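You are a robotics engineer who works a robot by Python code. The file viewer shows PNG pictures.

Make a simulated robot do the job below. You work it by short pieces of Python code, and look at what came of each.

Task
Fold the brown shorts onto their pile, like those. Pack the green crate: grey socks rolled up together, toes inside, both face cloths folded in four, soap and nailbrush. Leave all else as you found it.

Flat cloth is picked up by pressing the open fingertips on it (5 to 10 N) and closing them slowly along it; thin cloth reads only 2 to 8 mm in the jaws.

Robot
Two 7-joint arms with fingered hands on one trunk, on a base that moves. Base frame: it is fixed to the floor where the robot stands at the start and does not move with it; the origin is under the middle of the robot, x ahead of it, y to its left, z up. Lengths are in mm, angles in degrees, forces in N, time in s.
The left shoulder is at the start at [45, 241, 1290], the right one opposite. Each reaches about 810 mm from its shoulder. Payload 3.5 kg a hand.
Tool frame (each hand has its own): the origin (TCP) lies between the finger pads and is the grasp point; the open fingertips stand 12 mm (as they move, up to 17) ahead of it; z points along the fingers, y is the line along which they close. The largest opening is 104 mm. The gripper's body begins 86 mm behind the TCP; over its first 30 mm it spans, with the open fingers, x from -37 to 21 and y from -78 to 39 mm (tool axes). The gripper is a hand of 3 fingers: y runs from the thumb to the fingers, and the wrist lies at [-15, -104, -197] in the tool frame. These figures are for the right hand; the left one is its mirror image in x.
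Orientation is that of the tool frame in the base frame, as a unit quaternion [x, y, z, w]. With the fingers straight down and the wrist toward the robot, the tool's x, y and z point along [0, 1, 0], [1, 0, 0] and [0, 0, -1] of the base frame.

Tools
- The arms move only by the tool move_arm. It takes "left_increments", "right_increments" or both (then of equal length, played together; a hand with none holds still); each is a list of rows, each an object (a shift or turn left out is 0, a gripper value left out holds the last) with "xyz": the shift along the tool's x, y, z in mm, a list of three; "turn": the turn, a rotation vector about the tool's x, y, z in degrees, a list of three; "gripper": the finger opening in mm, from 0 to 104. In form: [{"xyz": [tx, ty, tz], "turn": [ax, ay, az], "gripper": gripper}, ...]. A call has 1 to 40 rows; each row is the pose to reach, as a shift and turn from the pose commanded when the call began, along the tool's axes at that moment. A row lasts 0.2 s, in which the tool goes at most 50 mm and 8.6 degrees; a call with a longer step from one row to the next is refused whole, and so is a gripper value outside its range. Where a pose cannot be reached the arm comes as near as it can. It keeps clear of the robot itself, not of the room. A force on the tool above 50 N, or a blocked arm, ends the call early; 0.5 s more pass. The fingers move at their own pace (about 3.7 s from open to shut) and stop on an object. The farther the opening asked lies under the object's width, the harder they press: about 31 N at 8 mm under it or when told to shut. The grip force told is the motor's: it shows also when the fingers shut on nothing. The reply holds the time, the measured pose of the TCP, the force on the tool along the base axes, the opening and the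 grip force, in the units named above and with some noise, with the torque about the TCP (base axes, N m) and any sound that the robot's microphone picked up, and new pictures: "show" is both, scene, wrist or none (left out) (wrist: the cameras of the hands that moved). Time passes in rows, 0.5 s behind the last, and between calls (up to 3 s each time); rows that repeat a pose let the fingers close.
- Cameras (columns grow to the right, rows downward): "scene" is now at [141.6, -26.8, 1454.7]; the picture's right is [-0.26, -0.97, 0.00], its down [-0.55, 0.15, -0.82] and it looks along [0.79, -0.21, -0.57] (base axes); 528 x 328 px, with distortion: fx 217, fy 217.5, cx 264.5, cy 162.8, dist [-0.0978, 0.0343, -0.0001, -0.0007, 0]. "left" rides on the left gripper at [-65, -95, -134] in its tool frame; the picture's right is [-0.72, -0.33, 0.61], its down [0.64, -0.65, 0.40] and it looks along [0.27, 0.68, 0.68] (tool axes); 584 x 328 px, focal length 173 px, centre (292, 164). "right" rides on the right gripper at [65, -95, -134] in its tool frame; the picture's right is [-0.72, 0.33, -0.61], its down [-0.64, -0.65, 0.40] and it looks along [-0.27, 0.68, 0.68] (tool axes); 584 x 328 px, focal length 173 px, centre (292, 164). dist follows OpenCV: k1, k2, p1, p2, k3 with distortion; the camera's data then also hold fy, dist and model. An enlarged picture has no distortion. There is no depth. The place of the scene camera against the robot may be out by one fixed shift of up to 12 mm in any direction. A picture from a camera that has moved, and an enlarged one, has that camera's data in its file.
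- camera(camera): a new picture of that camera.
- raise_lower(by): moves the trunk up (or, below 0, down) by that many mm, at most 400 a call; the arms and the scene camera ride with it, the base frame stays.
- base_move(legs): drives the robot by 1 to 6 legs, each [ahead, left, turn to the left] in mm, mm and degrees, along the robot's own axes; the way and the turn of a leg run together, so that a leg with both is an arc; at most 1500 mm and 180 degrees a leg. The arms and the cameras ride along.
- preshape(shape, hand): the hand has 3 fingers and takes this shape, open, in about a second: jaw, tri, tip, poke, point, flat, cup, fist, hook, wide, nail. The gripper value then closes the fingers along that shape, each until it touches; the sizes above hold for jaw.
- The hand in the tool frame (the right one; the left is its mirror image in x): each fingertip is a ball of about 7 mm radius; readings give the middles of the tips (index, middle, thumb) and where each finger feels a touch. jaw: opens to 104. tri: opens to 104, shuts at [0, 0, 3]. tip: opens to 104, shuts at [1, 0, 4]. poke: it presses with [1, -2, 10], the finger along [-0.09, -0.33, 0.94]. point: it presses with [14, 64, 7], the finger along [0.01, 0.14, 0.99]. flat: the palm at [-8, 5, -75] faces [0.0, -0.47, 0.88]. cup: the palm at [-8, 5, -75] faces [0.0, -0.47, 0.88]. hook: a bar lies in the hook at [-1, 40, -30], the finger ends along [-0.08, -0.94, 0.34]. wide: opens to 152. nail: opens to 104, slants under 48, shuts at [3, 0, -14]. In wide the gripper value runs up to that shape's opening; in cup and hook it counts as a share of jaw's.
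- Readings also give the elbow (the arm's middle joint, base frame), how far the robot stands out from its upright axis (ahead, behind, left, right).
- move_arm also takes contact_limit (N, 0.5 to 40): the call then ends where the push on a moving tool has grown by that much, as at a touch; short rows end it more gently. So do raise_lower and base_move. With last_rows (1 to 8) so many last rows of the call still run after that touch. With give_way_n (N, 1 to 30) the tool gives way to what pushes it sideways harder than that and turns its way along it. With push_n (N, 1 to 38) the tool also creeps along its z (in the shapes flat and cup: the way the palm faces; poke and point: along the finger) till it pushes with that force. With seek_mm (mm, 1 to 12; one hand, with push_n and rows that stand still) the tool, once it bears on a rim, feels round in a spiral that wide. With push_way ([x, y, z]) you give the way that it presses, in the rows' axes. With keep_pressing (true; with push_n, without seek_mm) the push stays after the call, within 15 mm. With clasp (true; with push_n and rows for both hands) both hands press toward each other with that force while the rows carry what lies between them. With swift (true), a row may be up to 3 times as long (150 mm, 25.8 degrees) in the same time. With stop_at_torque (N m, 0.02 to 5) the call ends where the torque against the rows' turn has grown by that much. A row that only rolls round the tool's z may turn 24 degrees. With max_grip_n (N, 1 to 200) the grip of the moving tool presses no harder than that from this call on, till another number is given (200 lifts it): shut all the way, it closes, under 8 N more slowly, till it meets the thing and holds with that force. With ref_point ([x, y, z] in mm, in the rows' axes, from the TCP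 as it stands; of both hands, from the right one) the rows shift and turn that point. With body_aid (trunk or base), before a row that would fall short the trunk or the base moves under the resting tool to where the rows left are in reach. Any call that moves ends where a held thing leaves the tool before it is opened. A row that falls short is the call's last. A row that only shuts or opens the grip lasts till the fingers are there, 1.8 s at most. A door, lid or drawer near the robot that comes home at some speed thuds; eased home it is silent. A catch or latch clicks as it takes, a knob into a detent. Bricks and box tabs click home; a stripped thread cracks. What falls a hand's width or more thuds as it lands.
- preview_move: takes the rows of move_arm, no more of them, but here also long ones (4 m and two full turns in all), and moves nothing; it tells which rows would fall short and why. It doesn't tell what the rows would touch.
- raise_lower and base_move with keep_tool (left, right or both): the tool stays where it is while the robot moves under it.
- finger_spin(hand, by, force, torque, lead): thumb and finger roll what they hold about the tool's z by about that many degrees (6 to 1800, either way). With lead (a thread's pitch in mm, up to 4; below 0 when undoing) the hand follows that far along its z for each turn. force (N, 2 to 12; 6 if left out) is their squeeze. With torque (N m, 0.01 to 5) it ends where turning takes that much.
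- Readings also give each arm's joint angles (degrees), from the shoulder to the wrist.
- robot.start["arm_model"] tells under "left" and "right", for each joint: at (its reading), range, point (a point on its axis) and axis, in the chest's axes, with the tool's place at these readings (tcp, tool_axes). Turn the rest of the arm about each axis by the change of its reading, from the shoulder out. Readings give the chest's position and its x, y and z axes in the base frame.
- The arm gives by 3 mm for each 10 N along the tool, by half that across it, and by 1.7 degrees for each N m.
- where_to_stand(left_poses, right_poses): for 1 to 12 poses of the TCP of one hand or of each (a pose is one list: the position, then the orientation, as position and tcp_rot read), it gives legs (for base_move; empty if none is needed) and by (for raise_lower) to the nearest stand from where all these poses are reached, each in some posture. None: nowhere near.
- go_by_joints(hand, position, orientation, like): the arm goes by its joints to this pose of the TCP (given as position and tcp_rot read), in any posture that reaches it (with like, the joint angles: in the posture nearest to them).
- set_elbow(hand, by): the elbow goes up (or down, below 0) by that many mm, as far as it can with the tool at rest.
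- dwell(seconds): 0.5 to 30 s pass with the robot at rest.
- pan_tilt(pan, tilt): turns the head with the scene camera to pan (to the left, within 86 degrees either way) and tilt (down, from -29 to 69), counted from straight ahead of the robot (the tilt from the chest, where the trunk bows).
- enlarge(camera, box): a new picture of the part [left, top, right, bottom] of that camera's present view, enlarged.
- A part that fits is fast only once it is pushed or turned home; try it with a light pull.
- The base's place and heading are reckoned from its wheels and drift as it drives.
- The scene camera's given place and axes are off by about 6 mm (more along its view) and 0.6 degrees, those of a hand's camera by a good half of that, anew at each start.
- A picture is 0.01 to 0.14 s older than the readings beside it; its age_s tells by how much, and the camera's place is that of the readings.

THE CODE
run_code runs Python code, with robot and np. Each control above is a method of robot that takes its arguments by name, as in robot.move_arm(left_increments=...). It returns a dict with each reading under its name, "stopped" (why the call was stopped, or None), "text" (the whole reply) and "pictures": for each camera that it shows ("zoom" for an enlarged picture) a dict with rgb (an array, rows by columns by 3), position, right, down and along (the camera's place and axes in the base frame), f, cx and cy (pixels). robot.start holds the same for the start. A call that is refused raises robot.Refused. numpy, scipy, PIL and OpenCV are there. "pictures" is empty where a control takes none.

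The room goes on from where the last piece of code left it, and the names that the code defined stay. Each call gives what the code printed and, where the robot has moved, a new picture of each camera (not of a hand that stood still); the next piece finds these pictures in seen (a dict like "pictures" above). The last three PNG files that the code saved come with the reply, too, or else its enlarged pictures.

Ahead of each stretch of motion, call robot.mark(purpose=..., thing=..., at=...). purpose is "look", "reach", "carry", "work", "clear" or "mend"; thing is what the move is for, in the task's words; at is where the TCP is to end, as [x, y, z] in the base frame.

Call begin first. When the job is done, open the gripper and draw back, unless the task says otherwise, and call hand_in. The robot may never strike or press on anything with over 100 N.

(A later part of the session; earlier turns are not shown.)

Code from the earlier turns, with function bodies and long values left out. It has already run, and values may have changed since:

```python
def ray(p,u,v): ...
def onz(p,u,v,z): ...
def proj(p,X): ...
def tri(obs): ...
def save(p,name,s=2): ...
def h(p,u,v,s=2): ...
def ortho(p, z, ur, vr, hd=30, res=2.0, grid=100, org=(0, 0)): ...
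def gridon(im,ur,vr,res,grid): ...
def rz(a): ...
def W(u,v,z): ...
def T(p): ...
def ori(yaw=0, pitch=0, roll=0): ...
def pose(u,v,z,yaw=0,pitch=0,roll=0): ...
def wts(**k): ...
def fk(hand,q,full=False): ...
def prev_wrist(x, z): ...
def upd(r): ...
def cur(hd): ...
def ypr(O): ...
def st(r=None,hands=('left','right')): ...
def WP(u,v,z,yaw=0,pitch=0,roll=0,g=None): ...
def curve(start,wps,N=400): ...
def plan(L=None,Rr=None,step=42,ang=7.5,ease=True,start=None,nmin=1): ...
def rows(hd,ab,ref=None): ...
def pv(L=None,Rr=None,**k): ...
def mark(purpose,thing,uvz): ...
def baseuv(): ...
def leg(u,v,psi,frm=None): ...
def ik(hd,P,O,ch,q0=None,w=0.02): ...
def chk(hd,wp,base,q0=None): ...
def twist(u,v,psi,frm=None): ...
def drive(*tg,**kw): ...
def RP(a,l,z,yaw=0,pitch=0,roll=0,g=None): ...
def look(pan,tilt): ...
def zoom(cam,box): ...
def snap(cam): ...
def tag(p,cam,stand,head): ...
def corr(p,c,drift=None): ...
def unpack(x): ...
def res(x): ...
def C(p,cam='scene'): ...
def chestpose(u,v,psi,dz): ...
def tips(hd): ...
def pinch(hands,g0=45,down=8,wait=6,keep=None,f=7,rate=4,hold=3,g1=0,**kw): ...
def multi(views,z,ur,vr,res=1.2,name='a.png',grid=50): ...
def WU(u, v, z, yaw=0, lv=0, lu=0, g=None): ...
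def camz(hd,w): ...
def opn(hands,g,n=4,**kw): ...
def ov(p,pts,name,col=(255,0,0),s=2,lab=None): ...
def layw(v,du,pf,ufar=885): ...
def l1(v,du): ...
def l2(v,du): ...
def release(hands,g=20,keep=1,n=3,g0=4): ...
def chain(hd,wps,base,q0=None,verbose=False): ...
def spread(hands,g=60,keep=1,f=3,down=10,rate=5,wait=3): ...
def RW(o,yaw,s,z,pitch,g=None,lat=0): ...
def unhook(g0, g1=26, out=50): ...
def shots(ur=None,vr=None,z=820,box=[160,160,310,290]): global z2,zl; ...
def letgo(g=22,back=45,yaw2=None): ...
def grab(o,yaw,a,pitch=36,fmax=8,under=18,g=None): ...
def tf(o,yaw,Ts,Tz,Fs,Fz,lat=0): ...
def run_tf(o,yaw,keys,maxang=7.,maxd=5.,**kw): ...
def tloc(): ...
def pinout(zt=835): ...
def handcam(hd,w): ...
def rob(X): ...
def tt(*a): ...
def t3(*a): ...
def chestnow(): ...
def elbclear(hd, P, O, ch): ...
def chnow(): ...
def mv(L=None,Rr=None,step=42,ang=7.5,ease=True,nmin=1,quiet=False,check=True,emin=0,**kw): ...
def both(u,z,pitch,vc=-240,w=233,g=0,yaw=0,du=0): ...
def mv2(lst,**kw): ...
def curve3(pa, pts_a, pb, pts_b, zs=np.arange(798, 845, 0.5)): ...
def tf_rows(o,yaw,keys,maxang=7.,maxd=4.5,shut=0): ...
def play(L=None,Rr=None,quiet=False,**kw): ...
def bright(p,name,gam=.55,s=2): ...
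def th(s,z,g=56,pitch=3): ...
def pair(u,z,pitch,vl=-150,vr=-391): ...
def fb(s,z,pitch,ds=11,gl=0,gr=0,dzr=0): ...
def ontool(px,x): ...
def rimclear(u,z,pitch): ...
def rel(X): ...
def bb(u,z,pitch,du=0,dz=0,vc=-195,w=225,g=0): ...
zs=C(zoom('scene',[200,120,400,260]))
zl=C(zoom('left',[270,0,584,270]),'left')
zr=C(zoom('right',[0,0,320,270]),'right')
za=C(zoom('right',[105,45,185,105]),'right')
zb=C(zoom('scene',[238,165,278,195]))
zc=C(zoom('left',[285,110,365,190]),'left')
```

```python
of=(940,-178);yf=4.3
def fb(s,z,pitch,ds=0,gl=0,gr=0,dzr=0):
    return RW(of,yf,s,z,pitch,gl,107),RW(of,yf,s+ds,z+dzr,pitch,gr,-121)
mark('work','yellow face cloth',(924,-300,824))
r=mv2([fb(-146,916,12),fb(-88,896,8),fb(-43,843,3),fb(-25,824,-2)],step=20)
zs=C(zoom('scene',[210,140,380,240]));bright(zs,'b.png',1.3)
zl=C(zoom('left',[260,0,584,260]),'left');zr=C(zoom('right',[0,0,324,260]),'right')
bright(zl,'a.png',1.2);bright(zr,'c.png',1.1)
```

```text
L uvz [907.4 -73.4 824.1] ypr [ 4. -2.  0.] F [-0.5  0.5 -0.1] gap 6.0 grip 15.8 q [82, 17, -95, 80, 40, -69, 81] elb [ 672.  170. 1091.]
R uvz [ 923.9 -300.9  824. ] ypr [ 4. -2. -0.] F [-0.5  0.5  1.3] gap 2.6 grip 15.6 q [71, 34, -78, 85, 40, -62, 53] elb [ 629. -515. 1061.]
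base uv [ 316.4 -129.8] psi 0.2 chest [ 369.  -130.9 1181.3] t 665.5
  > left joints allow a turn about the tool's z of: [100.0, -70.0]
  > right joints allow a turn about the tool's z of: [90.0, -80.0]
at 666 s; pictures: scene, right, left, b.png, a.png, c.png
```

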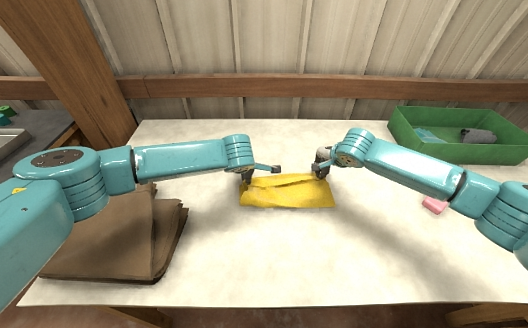

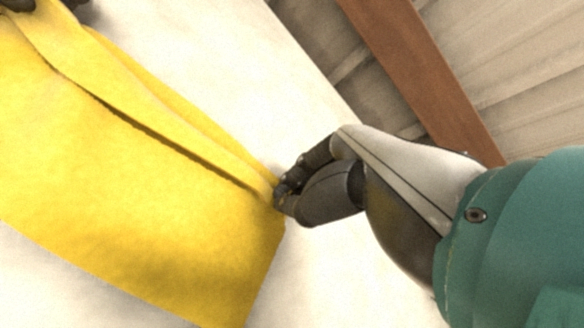

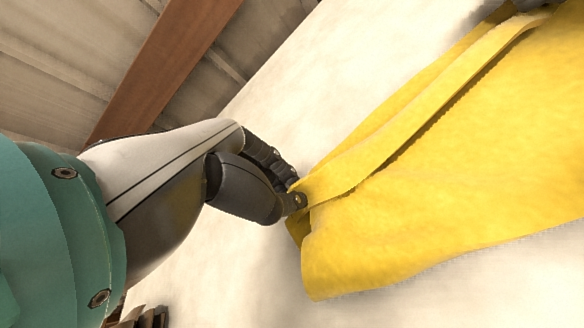

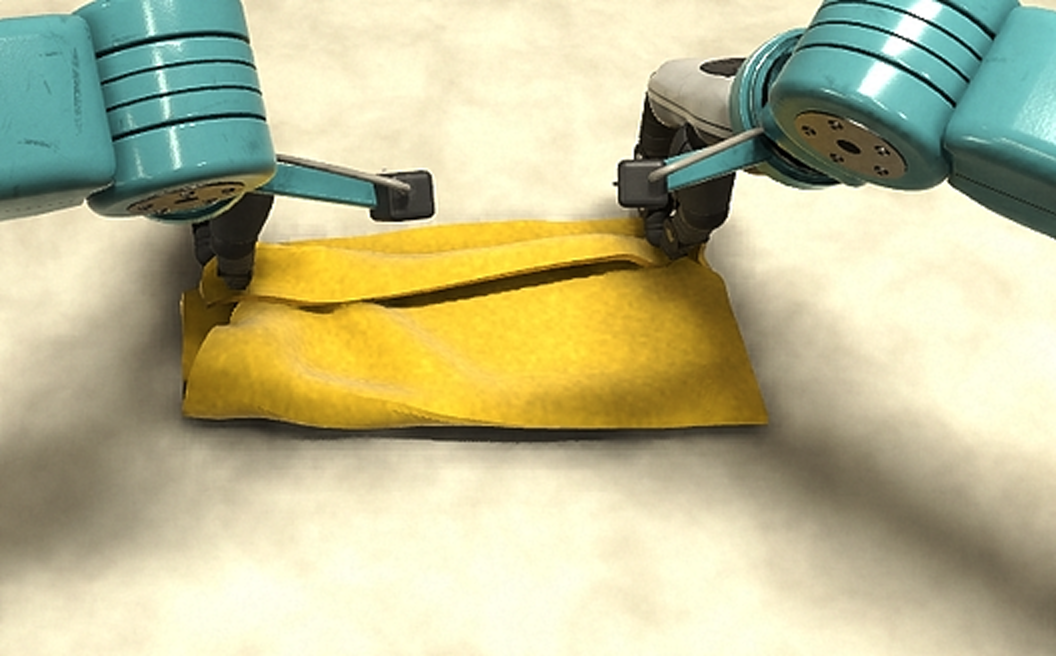

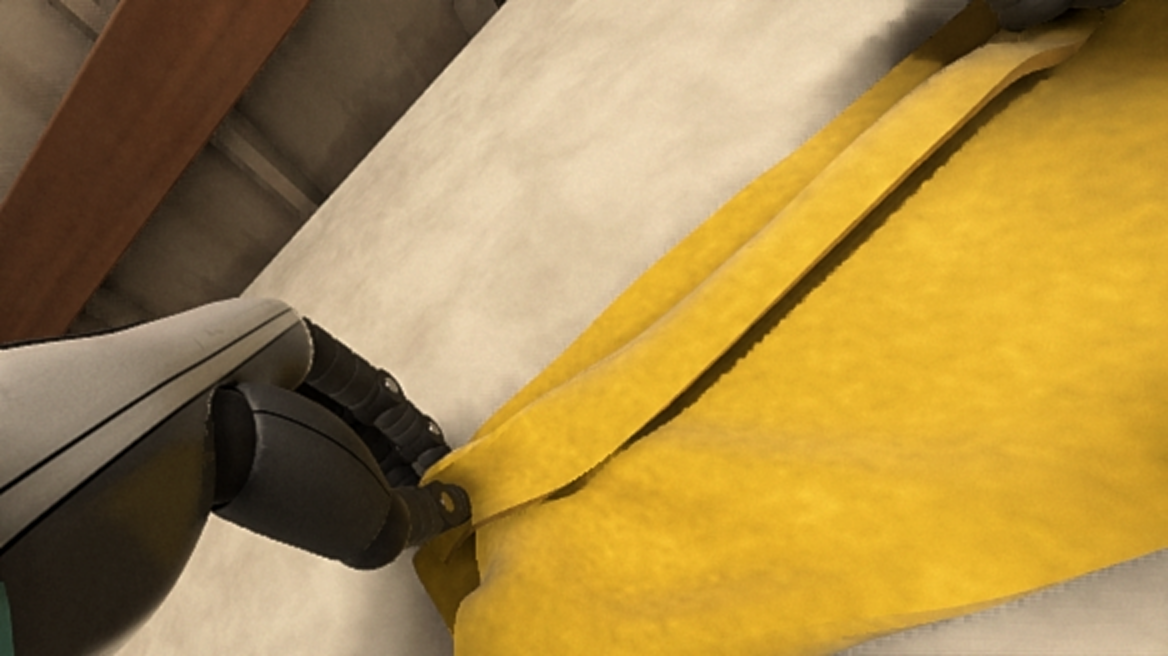

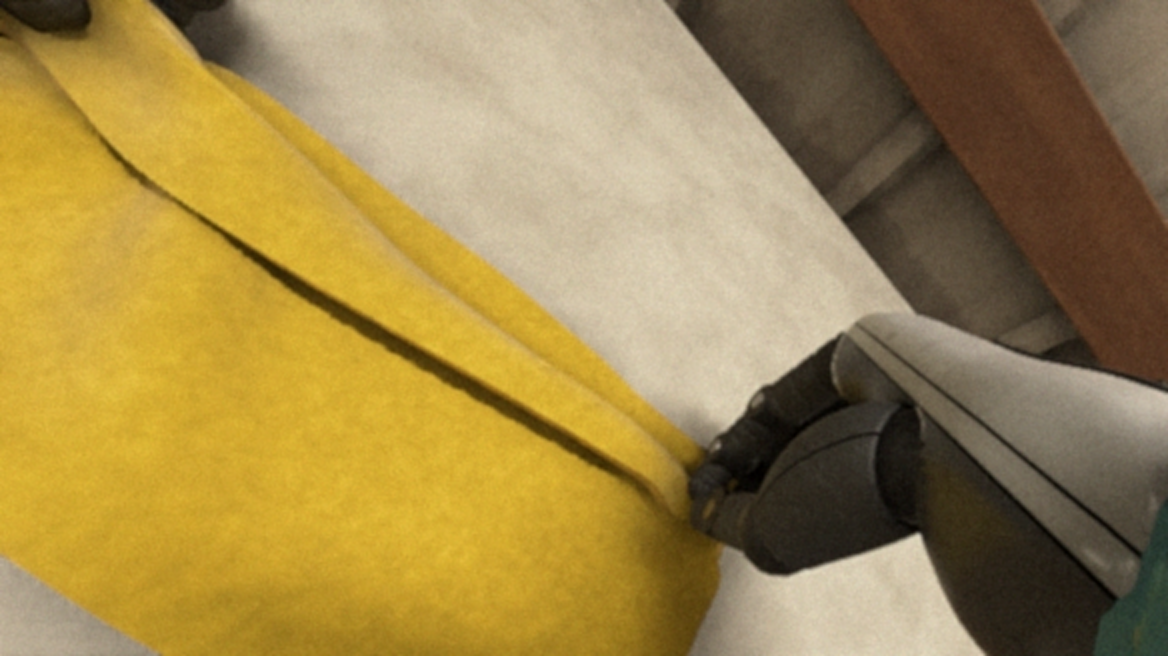

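```python
for px in [(767,422),(620,427),(480,428),(330,422),(185,413)]: print(T(onz(*h(zs,*px),809)))
for px in [(620,221),(500,221),(380,232),(182,293)]: print('far',T(onz(*h(zs,*px),804)))
multi([zs],810,(770,980),(-350,-10),res=.33,name='a.png',grid=20)
za=C(zoom('left',[250,160,380,320]),'left');bright(za,'c.png',.9)
```

```text
[ 816.8 -329.6  809. ]
[ 814.  -260.1  809. ]
[ 813.4 -194.7  809. ]
[ 816.7 -124.7  809. ]
[821.6 -56.6 809. ]
far [ 947.6 -281.9  804. ]
far [ 947.5 -216.8  804. ]
far [ 939.4 -151.6  804. ]
far [897.5 -48.8 804. ]
at 666 s; pictures: a.png, c.png
```

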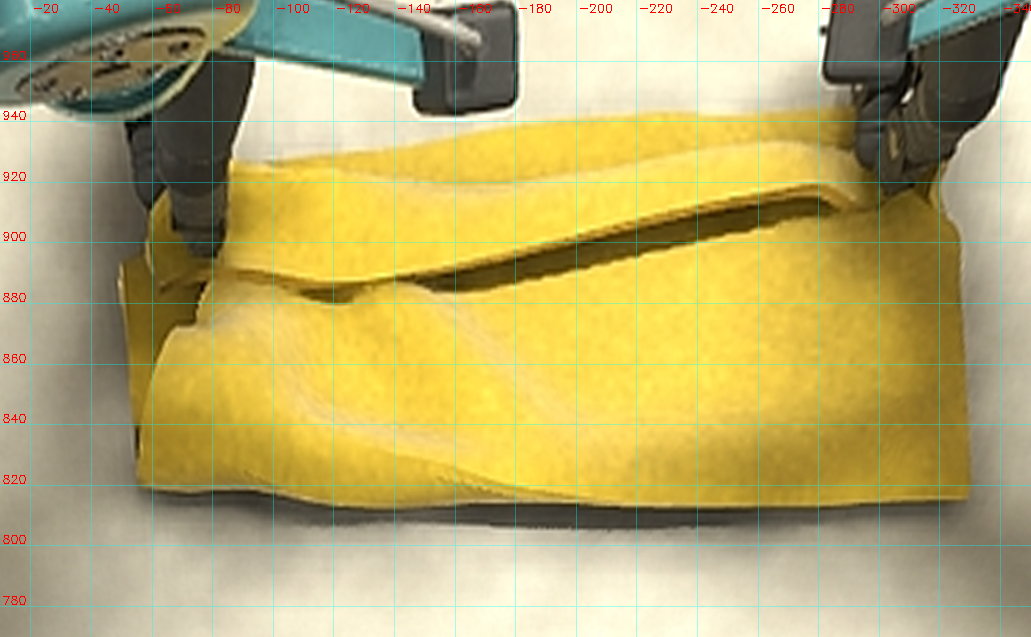

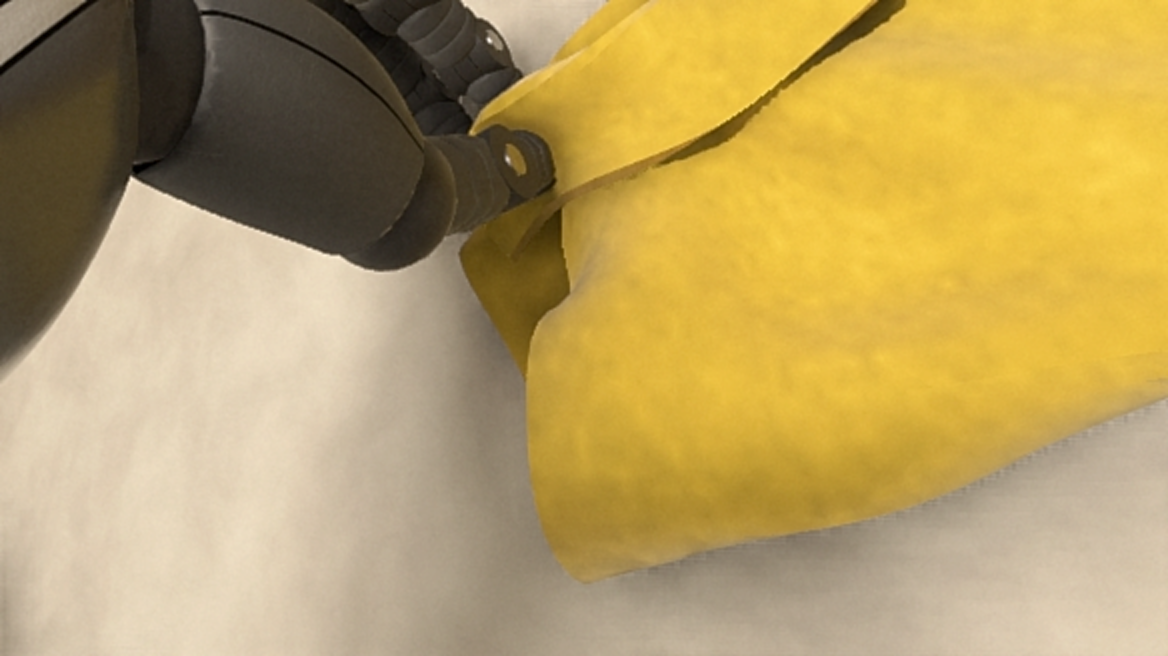

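```python
mark('clear','yellow face cloth',(885,-345,900))
def two(s,z,pitch,g,ll=107,lr=-121,yr=0): return RW(of,yf,s,z,pitch,g,ll),(RW(of,yf,s,z,pitch,g,lr)[0],ori(yf+yr,pitch,0),g)
lst=[two(-22,826,-2,10),two(-17,828,-2,20),two(-12,829,-2,30),two(-8,830,-1,40),two(-6,831,0,46),two(-6,834,0,46),two(-8,846,0,46),two(-10,866,1,46,110,-124),two(-20,888,2,46,125,-136,7),two(-35,905,4,46,150,-152,14)]
r=play(L=[a for a,b in lst],Rr=[b for a,b in lst])
zs=C(zoom('scene',[225,150,355,230]));bright(zs,'b.png',1.3)
zl=C(zoom('left',[320,40,584,300]),'left');zr=C(zoom('right',[0,20,280,300]),'right')
bright(zl,'a.png',1.2);bright(zr,'c.png',1.1)
```

```text
L uvz [894.2 -30.8 904.2] ypr [4. 4. 0.] F [-1.   0.  -0.8] gap 45.5 grip 0.0 q [90, 28, -94, 100, 40, -76, 84] elb [ 664.  228. 1133.]
R uvz [ 916.6 -332.2  904.6] ypr [18.  4.  0.] F [-0.1  0.2  0.2] gap 46.5 grip 0.0 q [75, 47, -73, 97, 51, -56, 37] elb [ 601. -572. 1095.]
base uv [ 316.5 -129.8] psi 0.2 chest [ 370.  -130.8 1179.9] t 668.0
  > left joints allow a turn about the tool's z of: [130.0, -110.0]
  > right joints allow a turn about the tool's z of: [140.0, -100.0]
at 668 s; pictures: scene, right, left, b.png, a.png, c.png
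```

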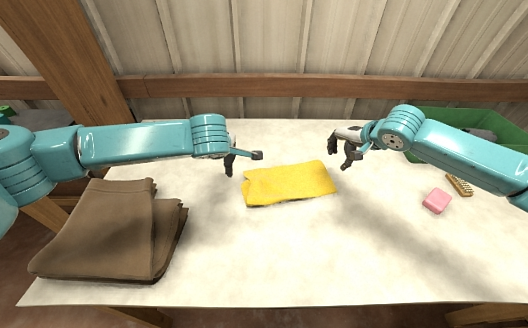

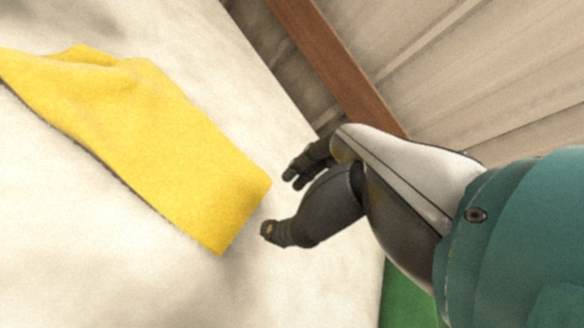

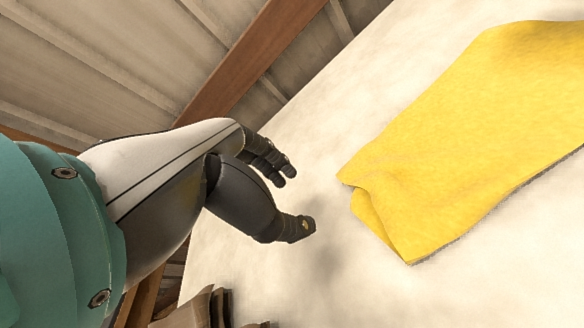

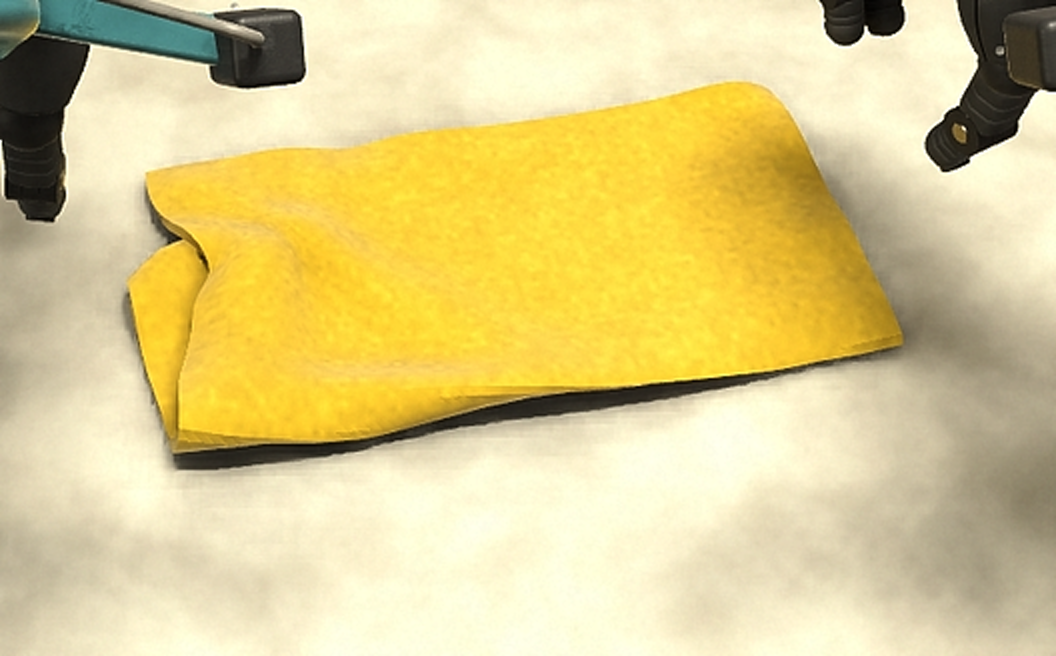

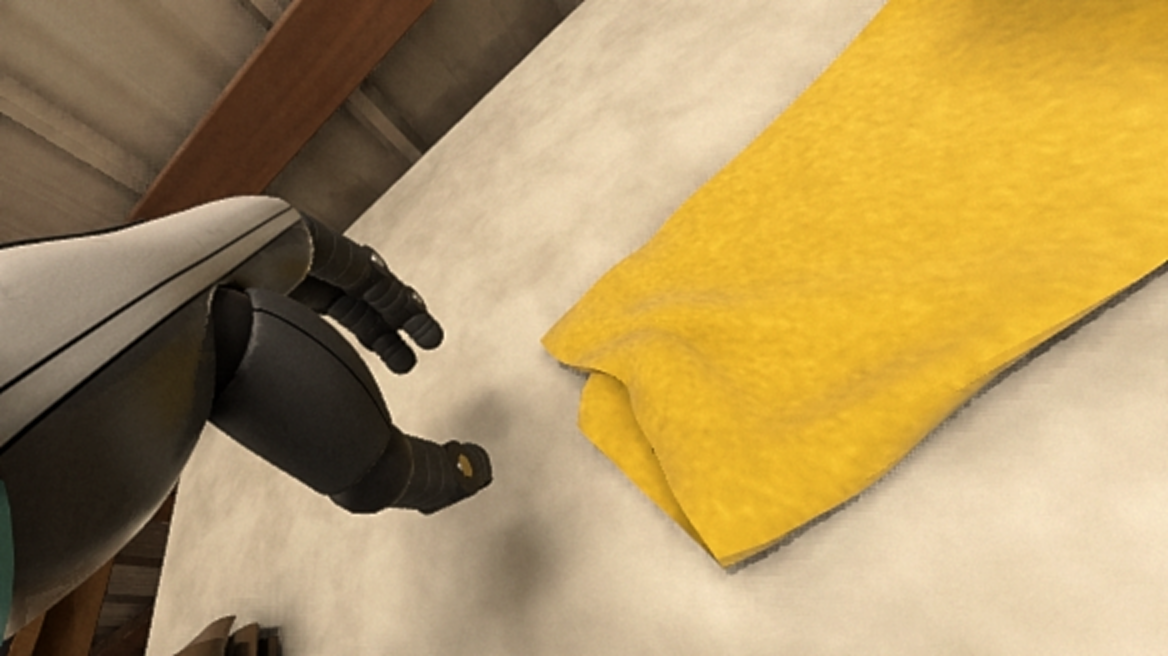

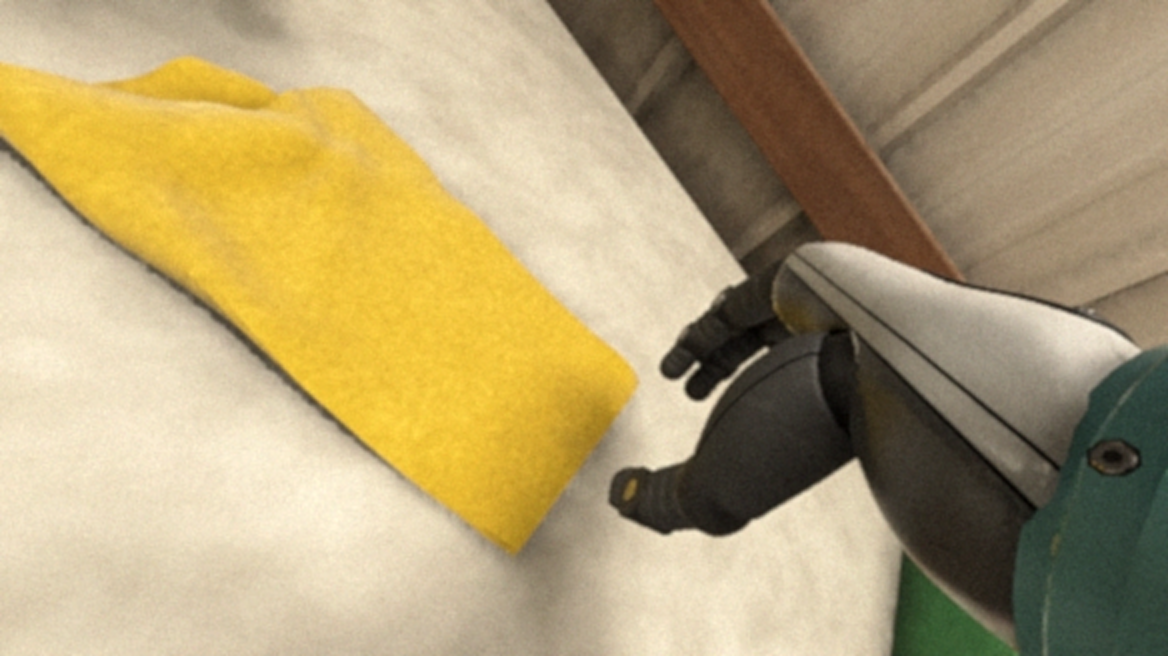

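```python
multi([zs],808,(790,1040),(-360,-20),res=.36,name='a.png',grid=20)
za=C(zoom('right',[205,160,290,260]),'right');bright(za,'c.png',1.1)
zb=C(zoom('scene',[305,152,345,200]));bright(zb,'b.png',1.5)
```

```text
at 668 s; pictures: a.png, c.png, b.png
```

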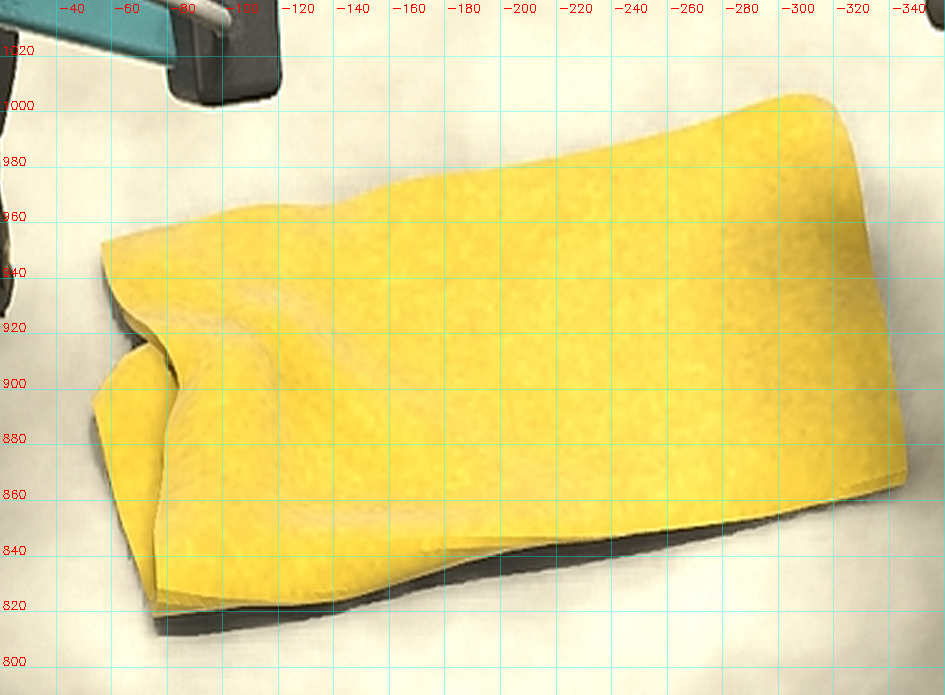

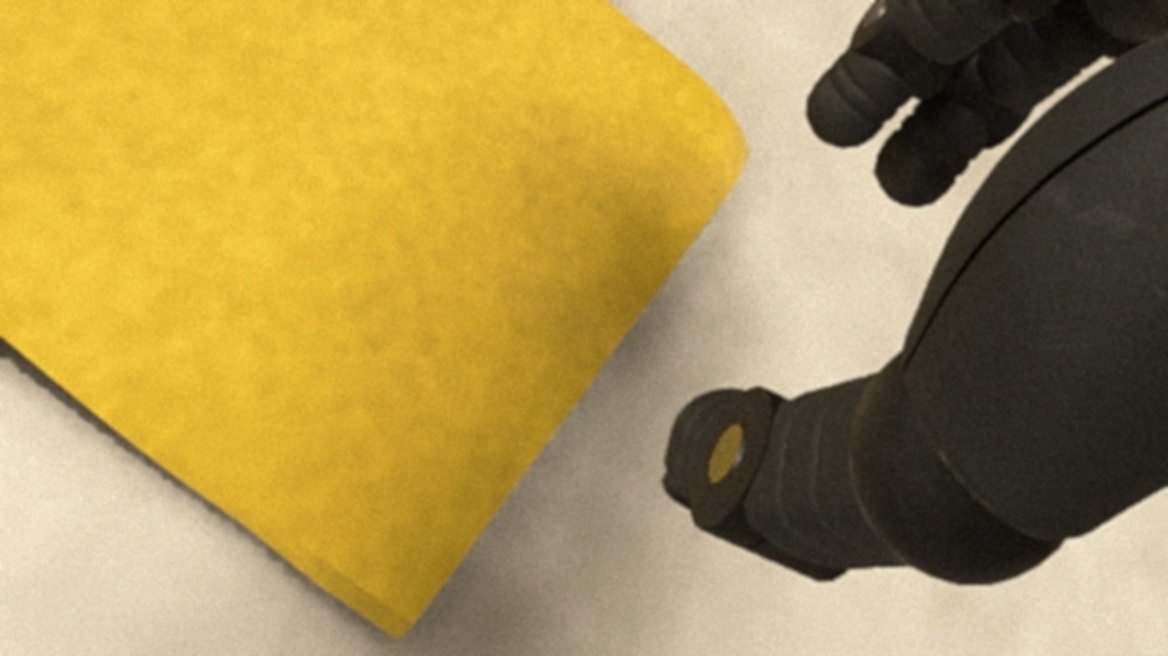

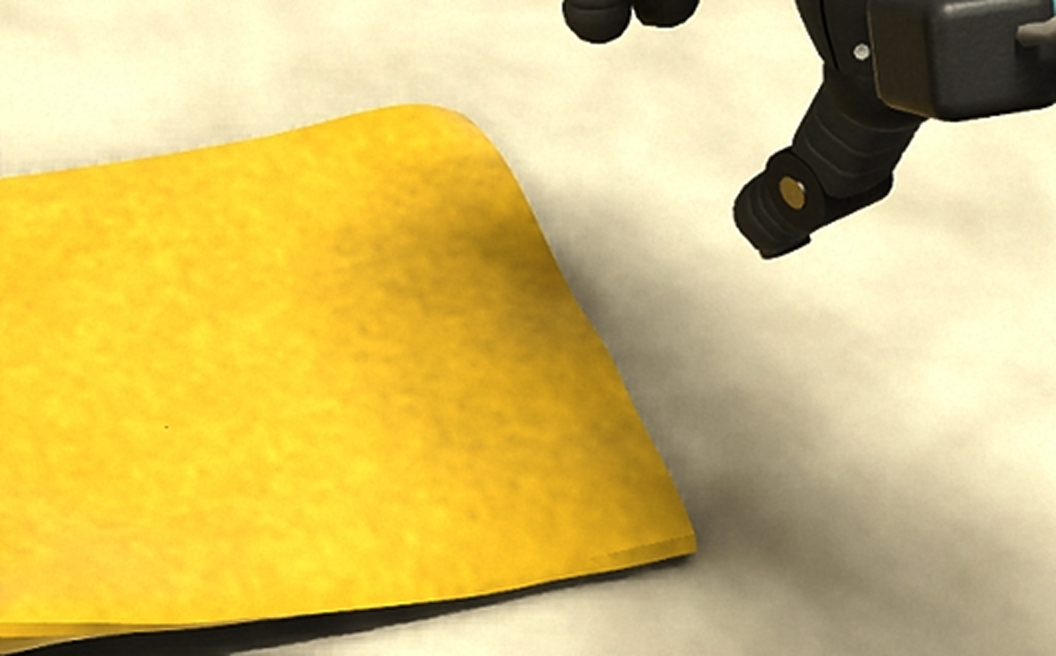

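```python
o=(935,-333);yw=100
mark('reach','yellow face cloth',(932,-315,826))
r=mv(L=[WP(830,-10,970,0,10,0,40),WP(770,0,1030,-10,14,0,36)],Rr=[WP(920,-345,900,40,6,0,50),WP(925,-352,890,62,6,0,54)],quiet=True)
r=drive((311,-135,24),keep_tool='right')
r=mv(Rr=[RW(o,yw,-8,865,6,54),RW(o,yw,2,840,6,54)])
ps=look(-27,42)
zs=C(zoom('scene',[205,140,345,227]));bright(zs,'b.png',1.3)
zr=C(zoom('right',[154,100,354,290]),'right');bright(zr,'c.png',.9)
multi([zs,zr],806,(790,1040),(-380,-30),res=.62,name='a.png')
print(tips('right'))
```

```text
L uvz [ 674.6  163.8 1030.2] ypr [13. 14.  0.] F [ 0.1  0.4 -0.7] gap 36.9 grip 0.2 q [100, 49, -87, 141, 43, -85, 83] elb [ 398.  393. 1187.]
R uvz [ 922.7 -357.4  889.3] ypr [62.  6.  0.] F [-0.4 -0.6 -0.2] gap 52.0 grip 0.0 q [55, 86, -63, 93, 119, -40, -50] elb [ 632. -585. 1154.]
base uv [ 312.5 -135.6] psi 23.7 chest [ 359.1 -115.6 1181.2] t 674.0
R uvz [ 934.2 -330.8  839.7] ypr [100.   6.  -0.] F [ 0.  -0.4  0.4] gap 52.3 grip 0.1 q [61, 61, -59, 58, 120, -77, -93] elb [ 703. -503. 1087.]
base uv [ 312.5 -135.7] psi 23.7 chest [ 359.  -115.6 1181.2] t 675.7
  > right joints allow a turn about the tool's z of: [50.0, -40.0]
[[ 922.4 -299.3  840.1]
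 [ 939.1 -295.1  839.3]
 [ 939.7 -364.3  833.2]]
at 677 s; pictures: scene, right, left, b.png, c.png, a.png
```

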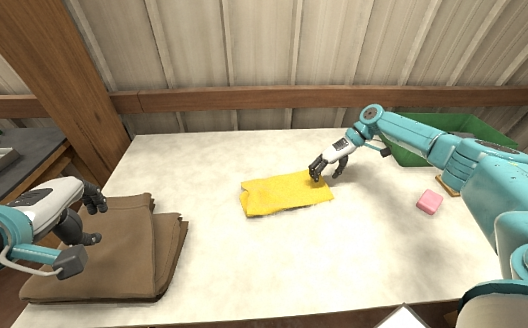

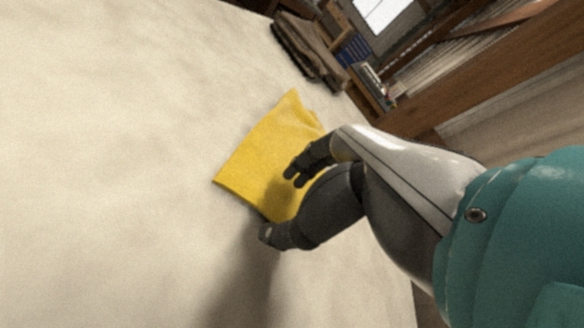

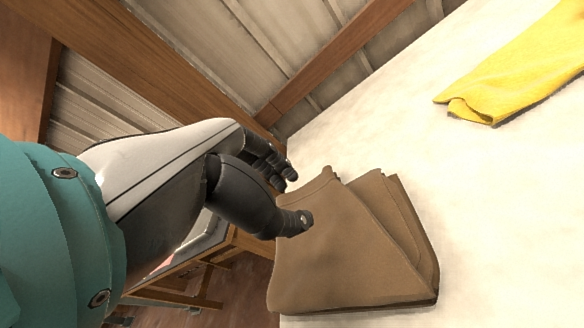

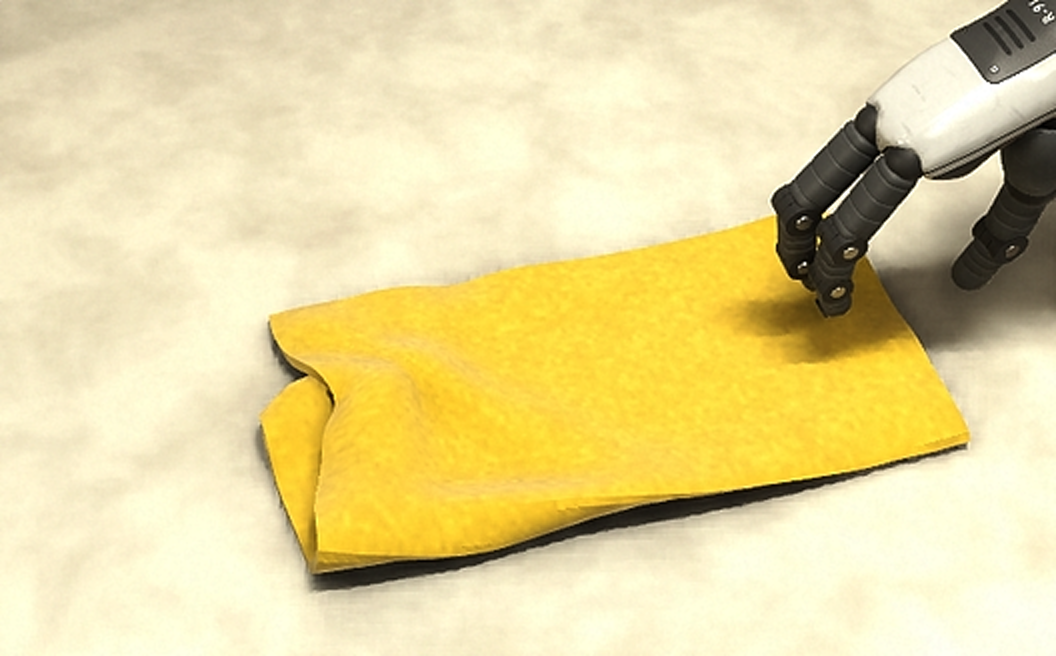

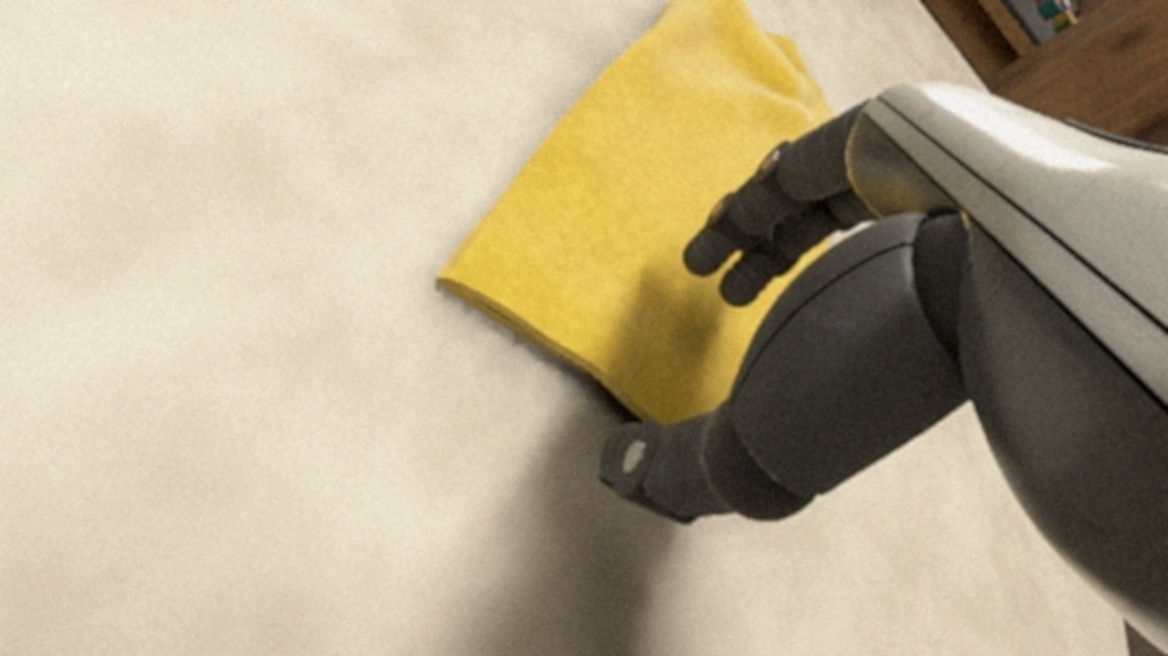

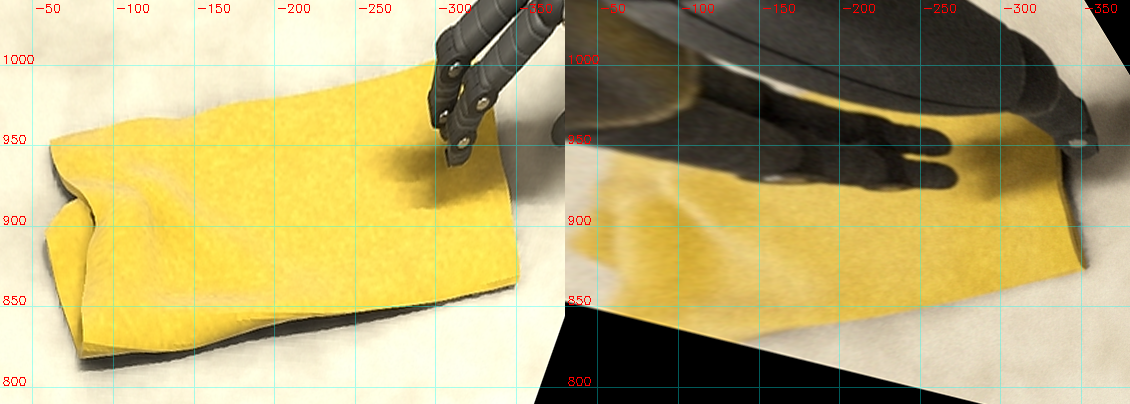

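```python
za=C(zoom('right',[205,172,285,232]),'right');bright(za,'c.png',.5)
zl=C(zoom('left',[420,60,540,140]),'left');bright(zl,'a.png',1.2)
print([T(onz(*h(zr,*px),z_)) for px,z_ in [((440,282),806),((600,372),812),((650,420),816)]])
print(curve3(zr,[(442,279),(520,318),(600,368),(645,410)],zs,[(968,438),(940,385),(915,335),(868,260)],np.arange(798,840,.5)))
```

```text
[array([ 874.7, -352.6,  806. ]), array([ 925.7, -339.7,  812. ]), array([ 946.2, -341.7,  816. ])]
[[ 874.2 -350.6  804.5    0.1]
 [ 897.3 -345.   810.     0.1]
 [ 924.6 -339.8  813.5    0.2]
 [ 944.7 -337.3  811.5    0.3]]
at 677 s; pictures: c.png, a.png
```

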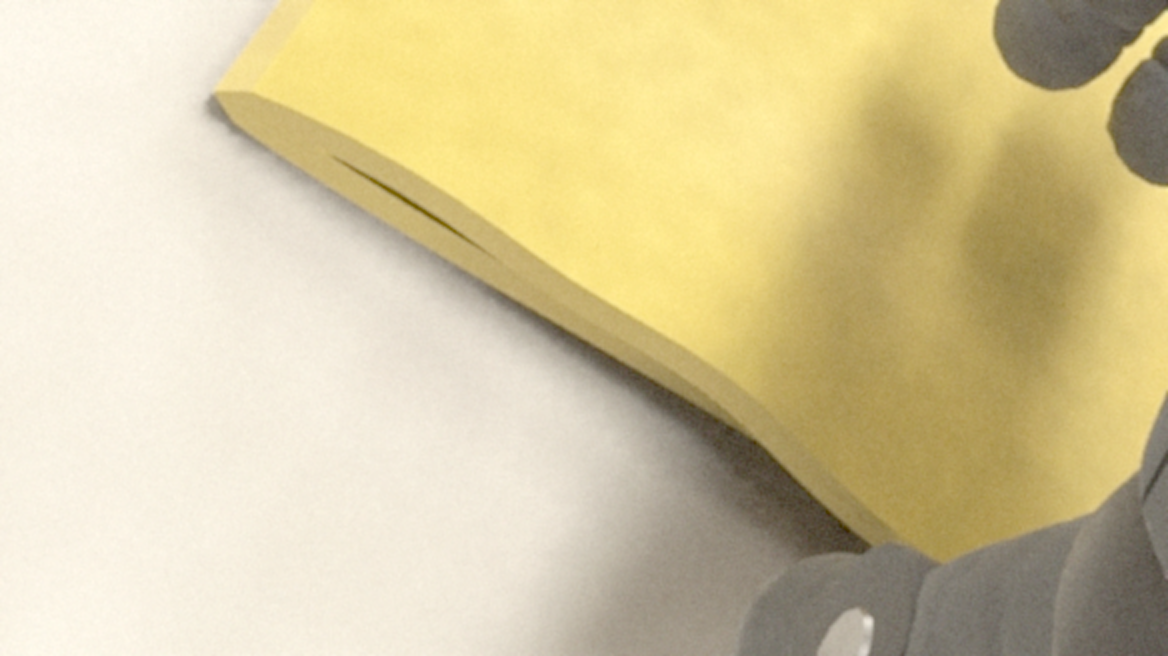

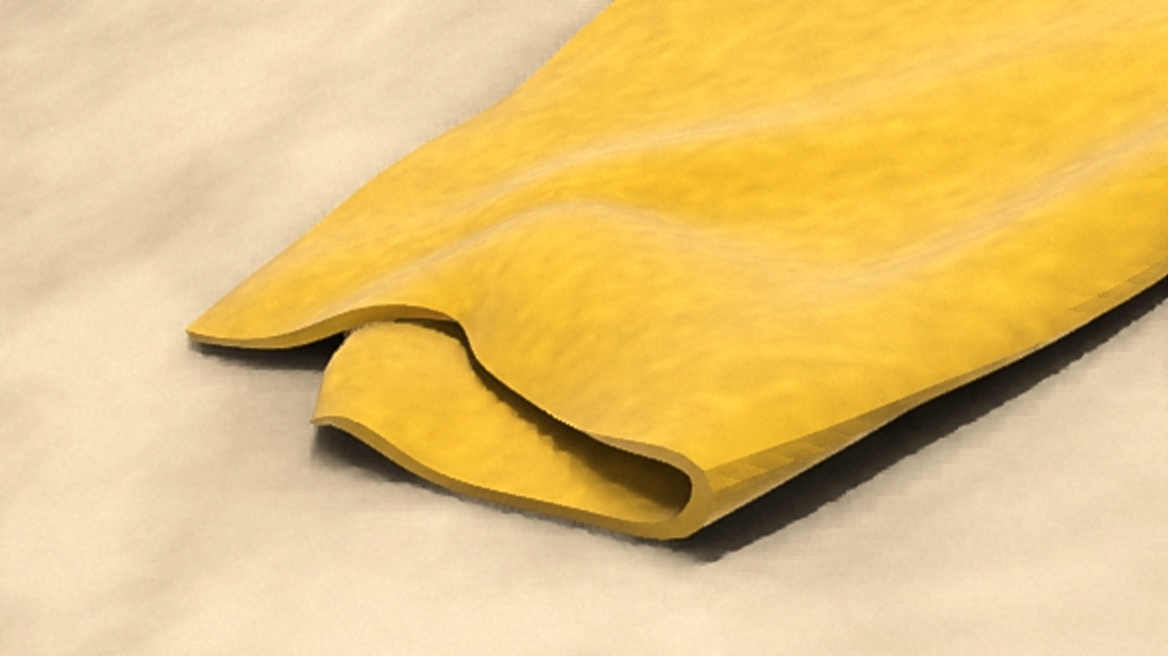

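```python
o=(937,-338);yw=100
mark('reach','yellow face cloth',(930,-298,815))
k0=[-13,808.2,53,815.5]
ab=[tf(o,yw,-20,824,46,831),tf(o,yw,-14,814,53,821),tf(o,yw,*k0),tf(o,yw,*k0)]
ab+=tf_rows(o,yw,[k0,[-4,808.1,53,814.8],[15,808.1,53,814.8],[30,807.8,52.5,816.2]],shut=4)
play(Rr=ab,max_grip_n=18);print(tips('right'))
zr=C(zoom('right',[174,130,354,290]),'right');bright(zr,'c.png',.7)
zs=C(zoom('scene',[290,150,350,210]));bright(zs,'b.png',1.1)
```

```text
R uvz [ 929.9 -298.6  816. ] ypr [100.  21.  -0.] F [ 0.2 -2.5  2.2] gap 10.7 grip 18.3 q [55, 52, -52, 43, 130, -82, -105] elb [ 709. -472. 1053.]
base uv [ 312.5 -135.6] psi 23.7 chest [ 358.8 -115.5 1181.3] t 681.5
  > right joints allow a turn about the tool's z of: [60.0, -10.0]
[[ 922.2 -286.4  817.1]
 [ 938.  -282.8  817. ]
 [ 930.4 -303.5  812.5]]
at 682 s; pictures: scene, right, c.png, b.png
```

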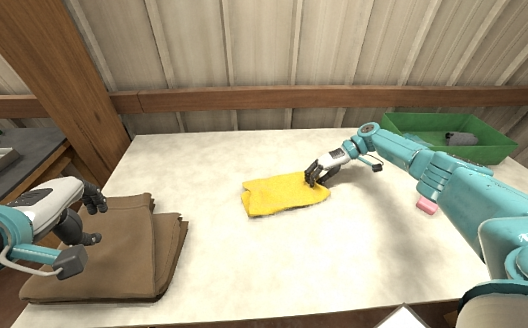

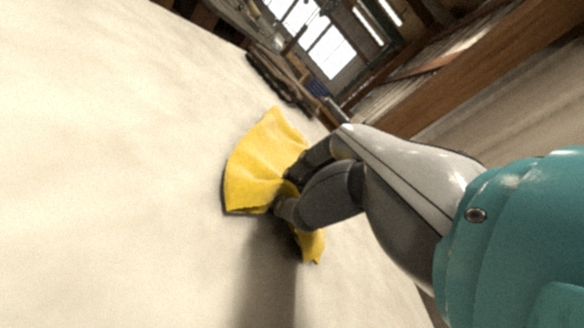

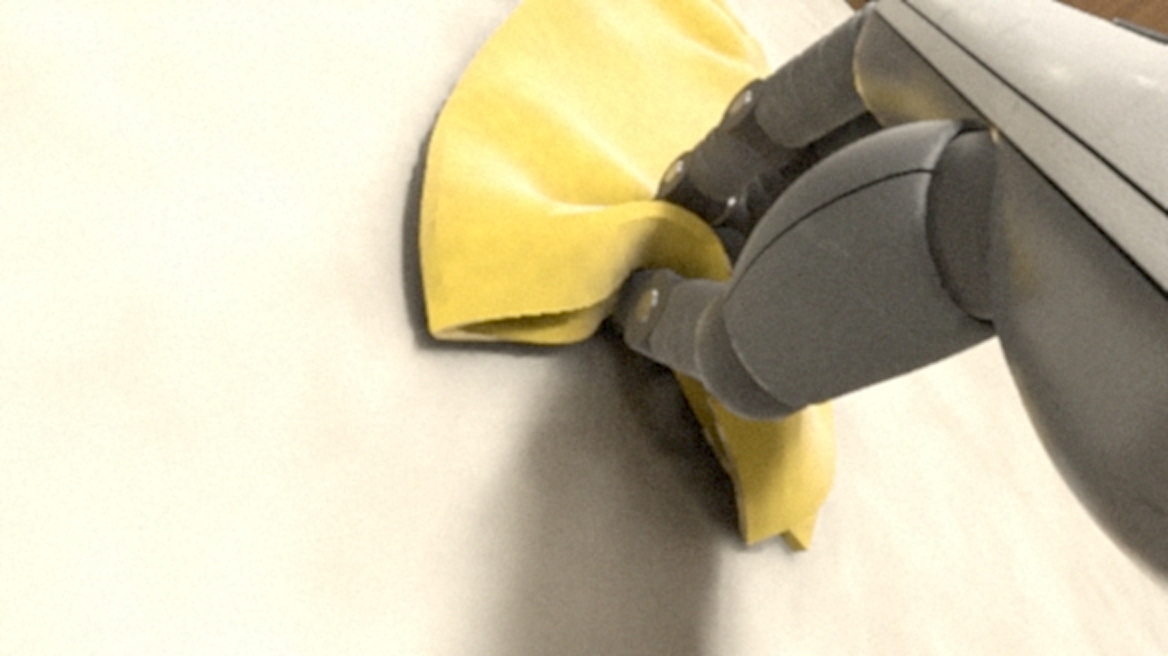

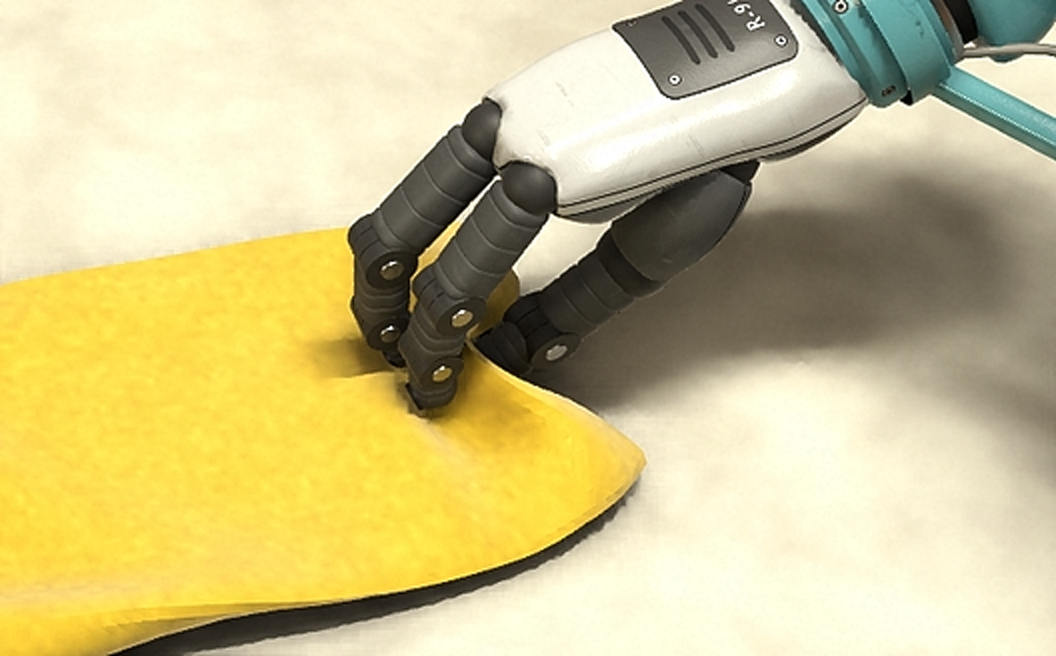

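```python
mark('work','yellow face cloth',(898,-118,833))
o=(929.9,-298.6);yw=100
r=mv(Rr=[RW(o,yw,8,850,16,0),RW(o,yw,40,888,9,0),RW(o,yw,75,900,5,0)],step=22)
zr=C(zoom('right',[104,100,354,328]),'right');bright(zr,'c.png',.8)
zs=C(zoom('scene',[230,130,350,225]));bright(zs,'b.png',1.1)
zl=C(zoom('left',[420,10,584,140]),'left');bright(zl,'a.png',1.1)
```

```text
R uvz [ 917.5 -225.3  899.4] ypr [100.   5.  -0.] F [-0.4  0.1  0.1] gap 10.4 grip 17.9 q [68, 59, -61, 77, 114, -71, -70] elb [ 716. -491. 1100.]
base uv [ 312.5 -135.7] psi 23.7 chest [ 359.1 -115.4 1180.7] t 683.3
  > right joints allow a turn about the tool's z of: [220.0, -110.0]
at 684 s; pictures: scene, right, c.png, b.png, a.png
```

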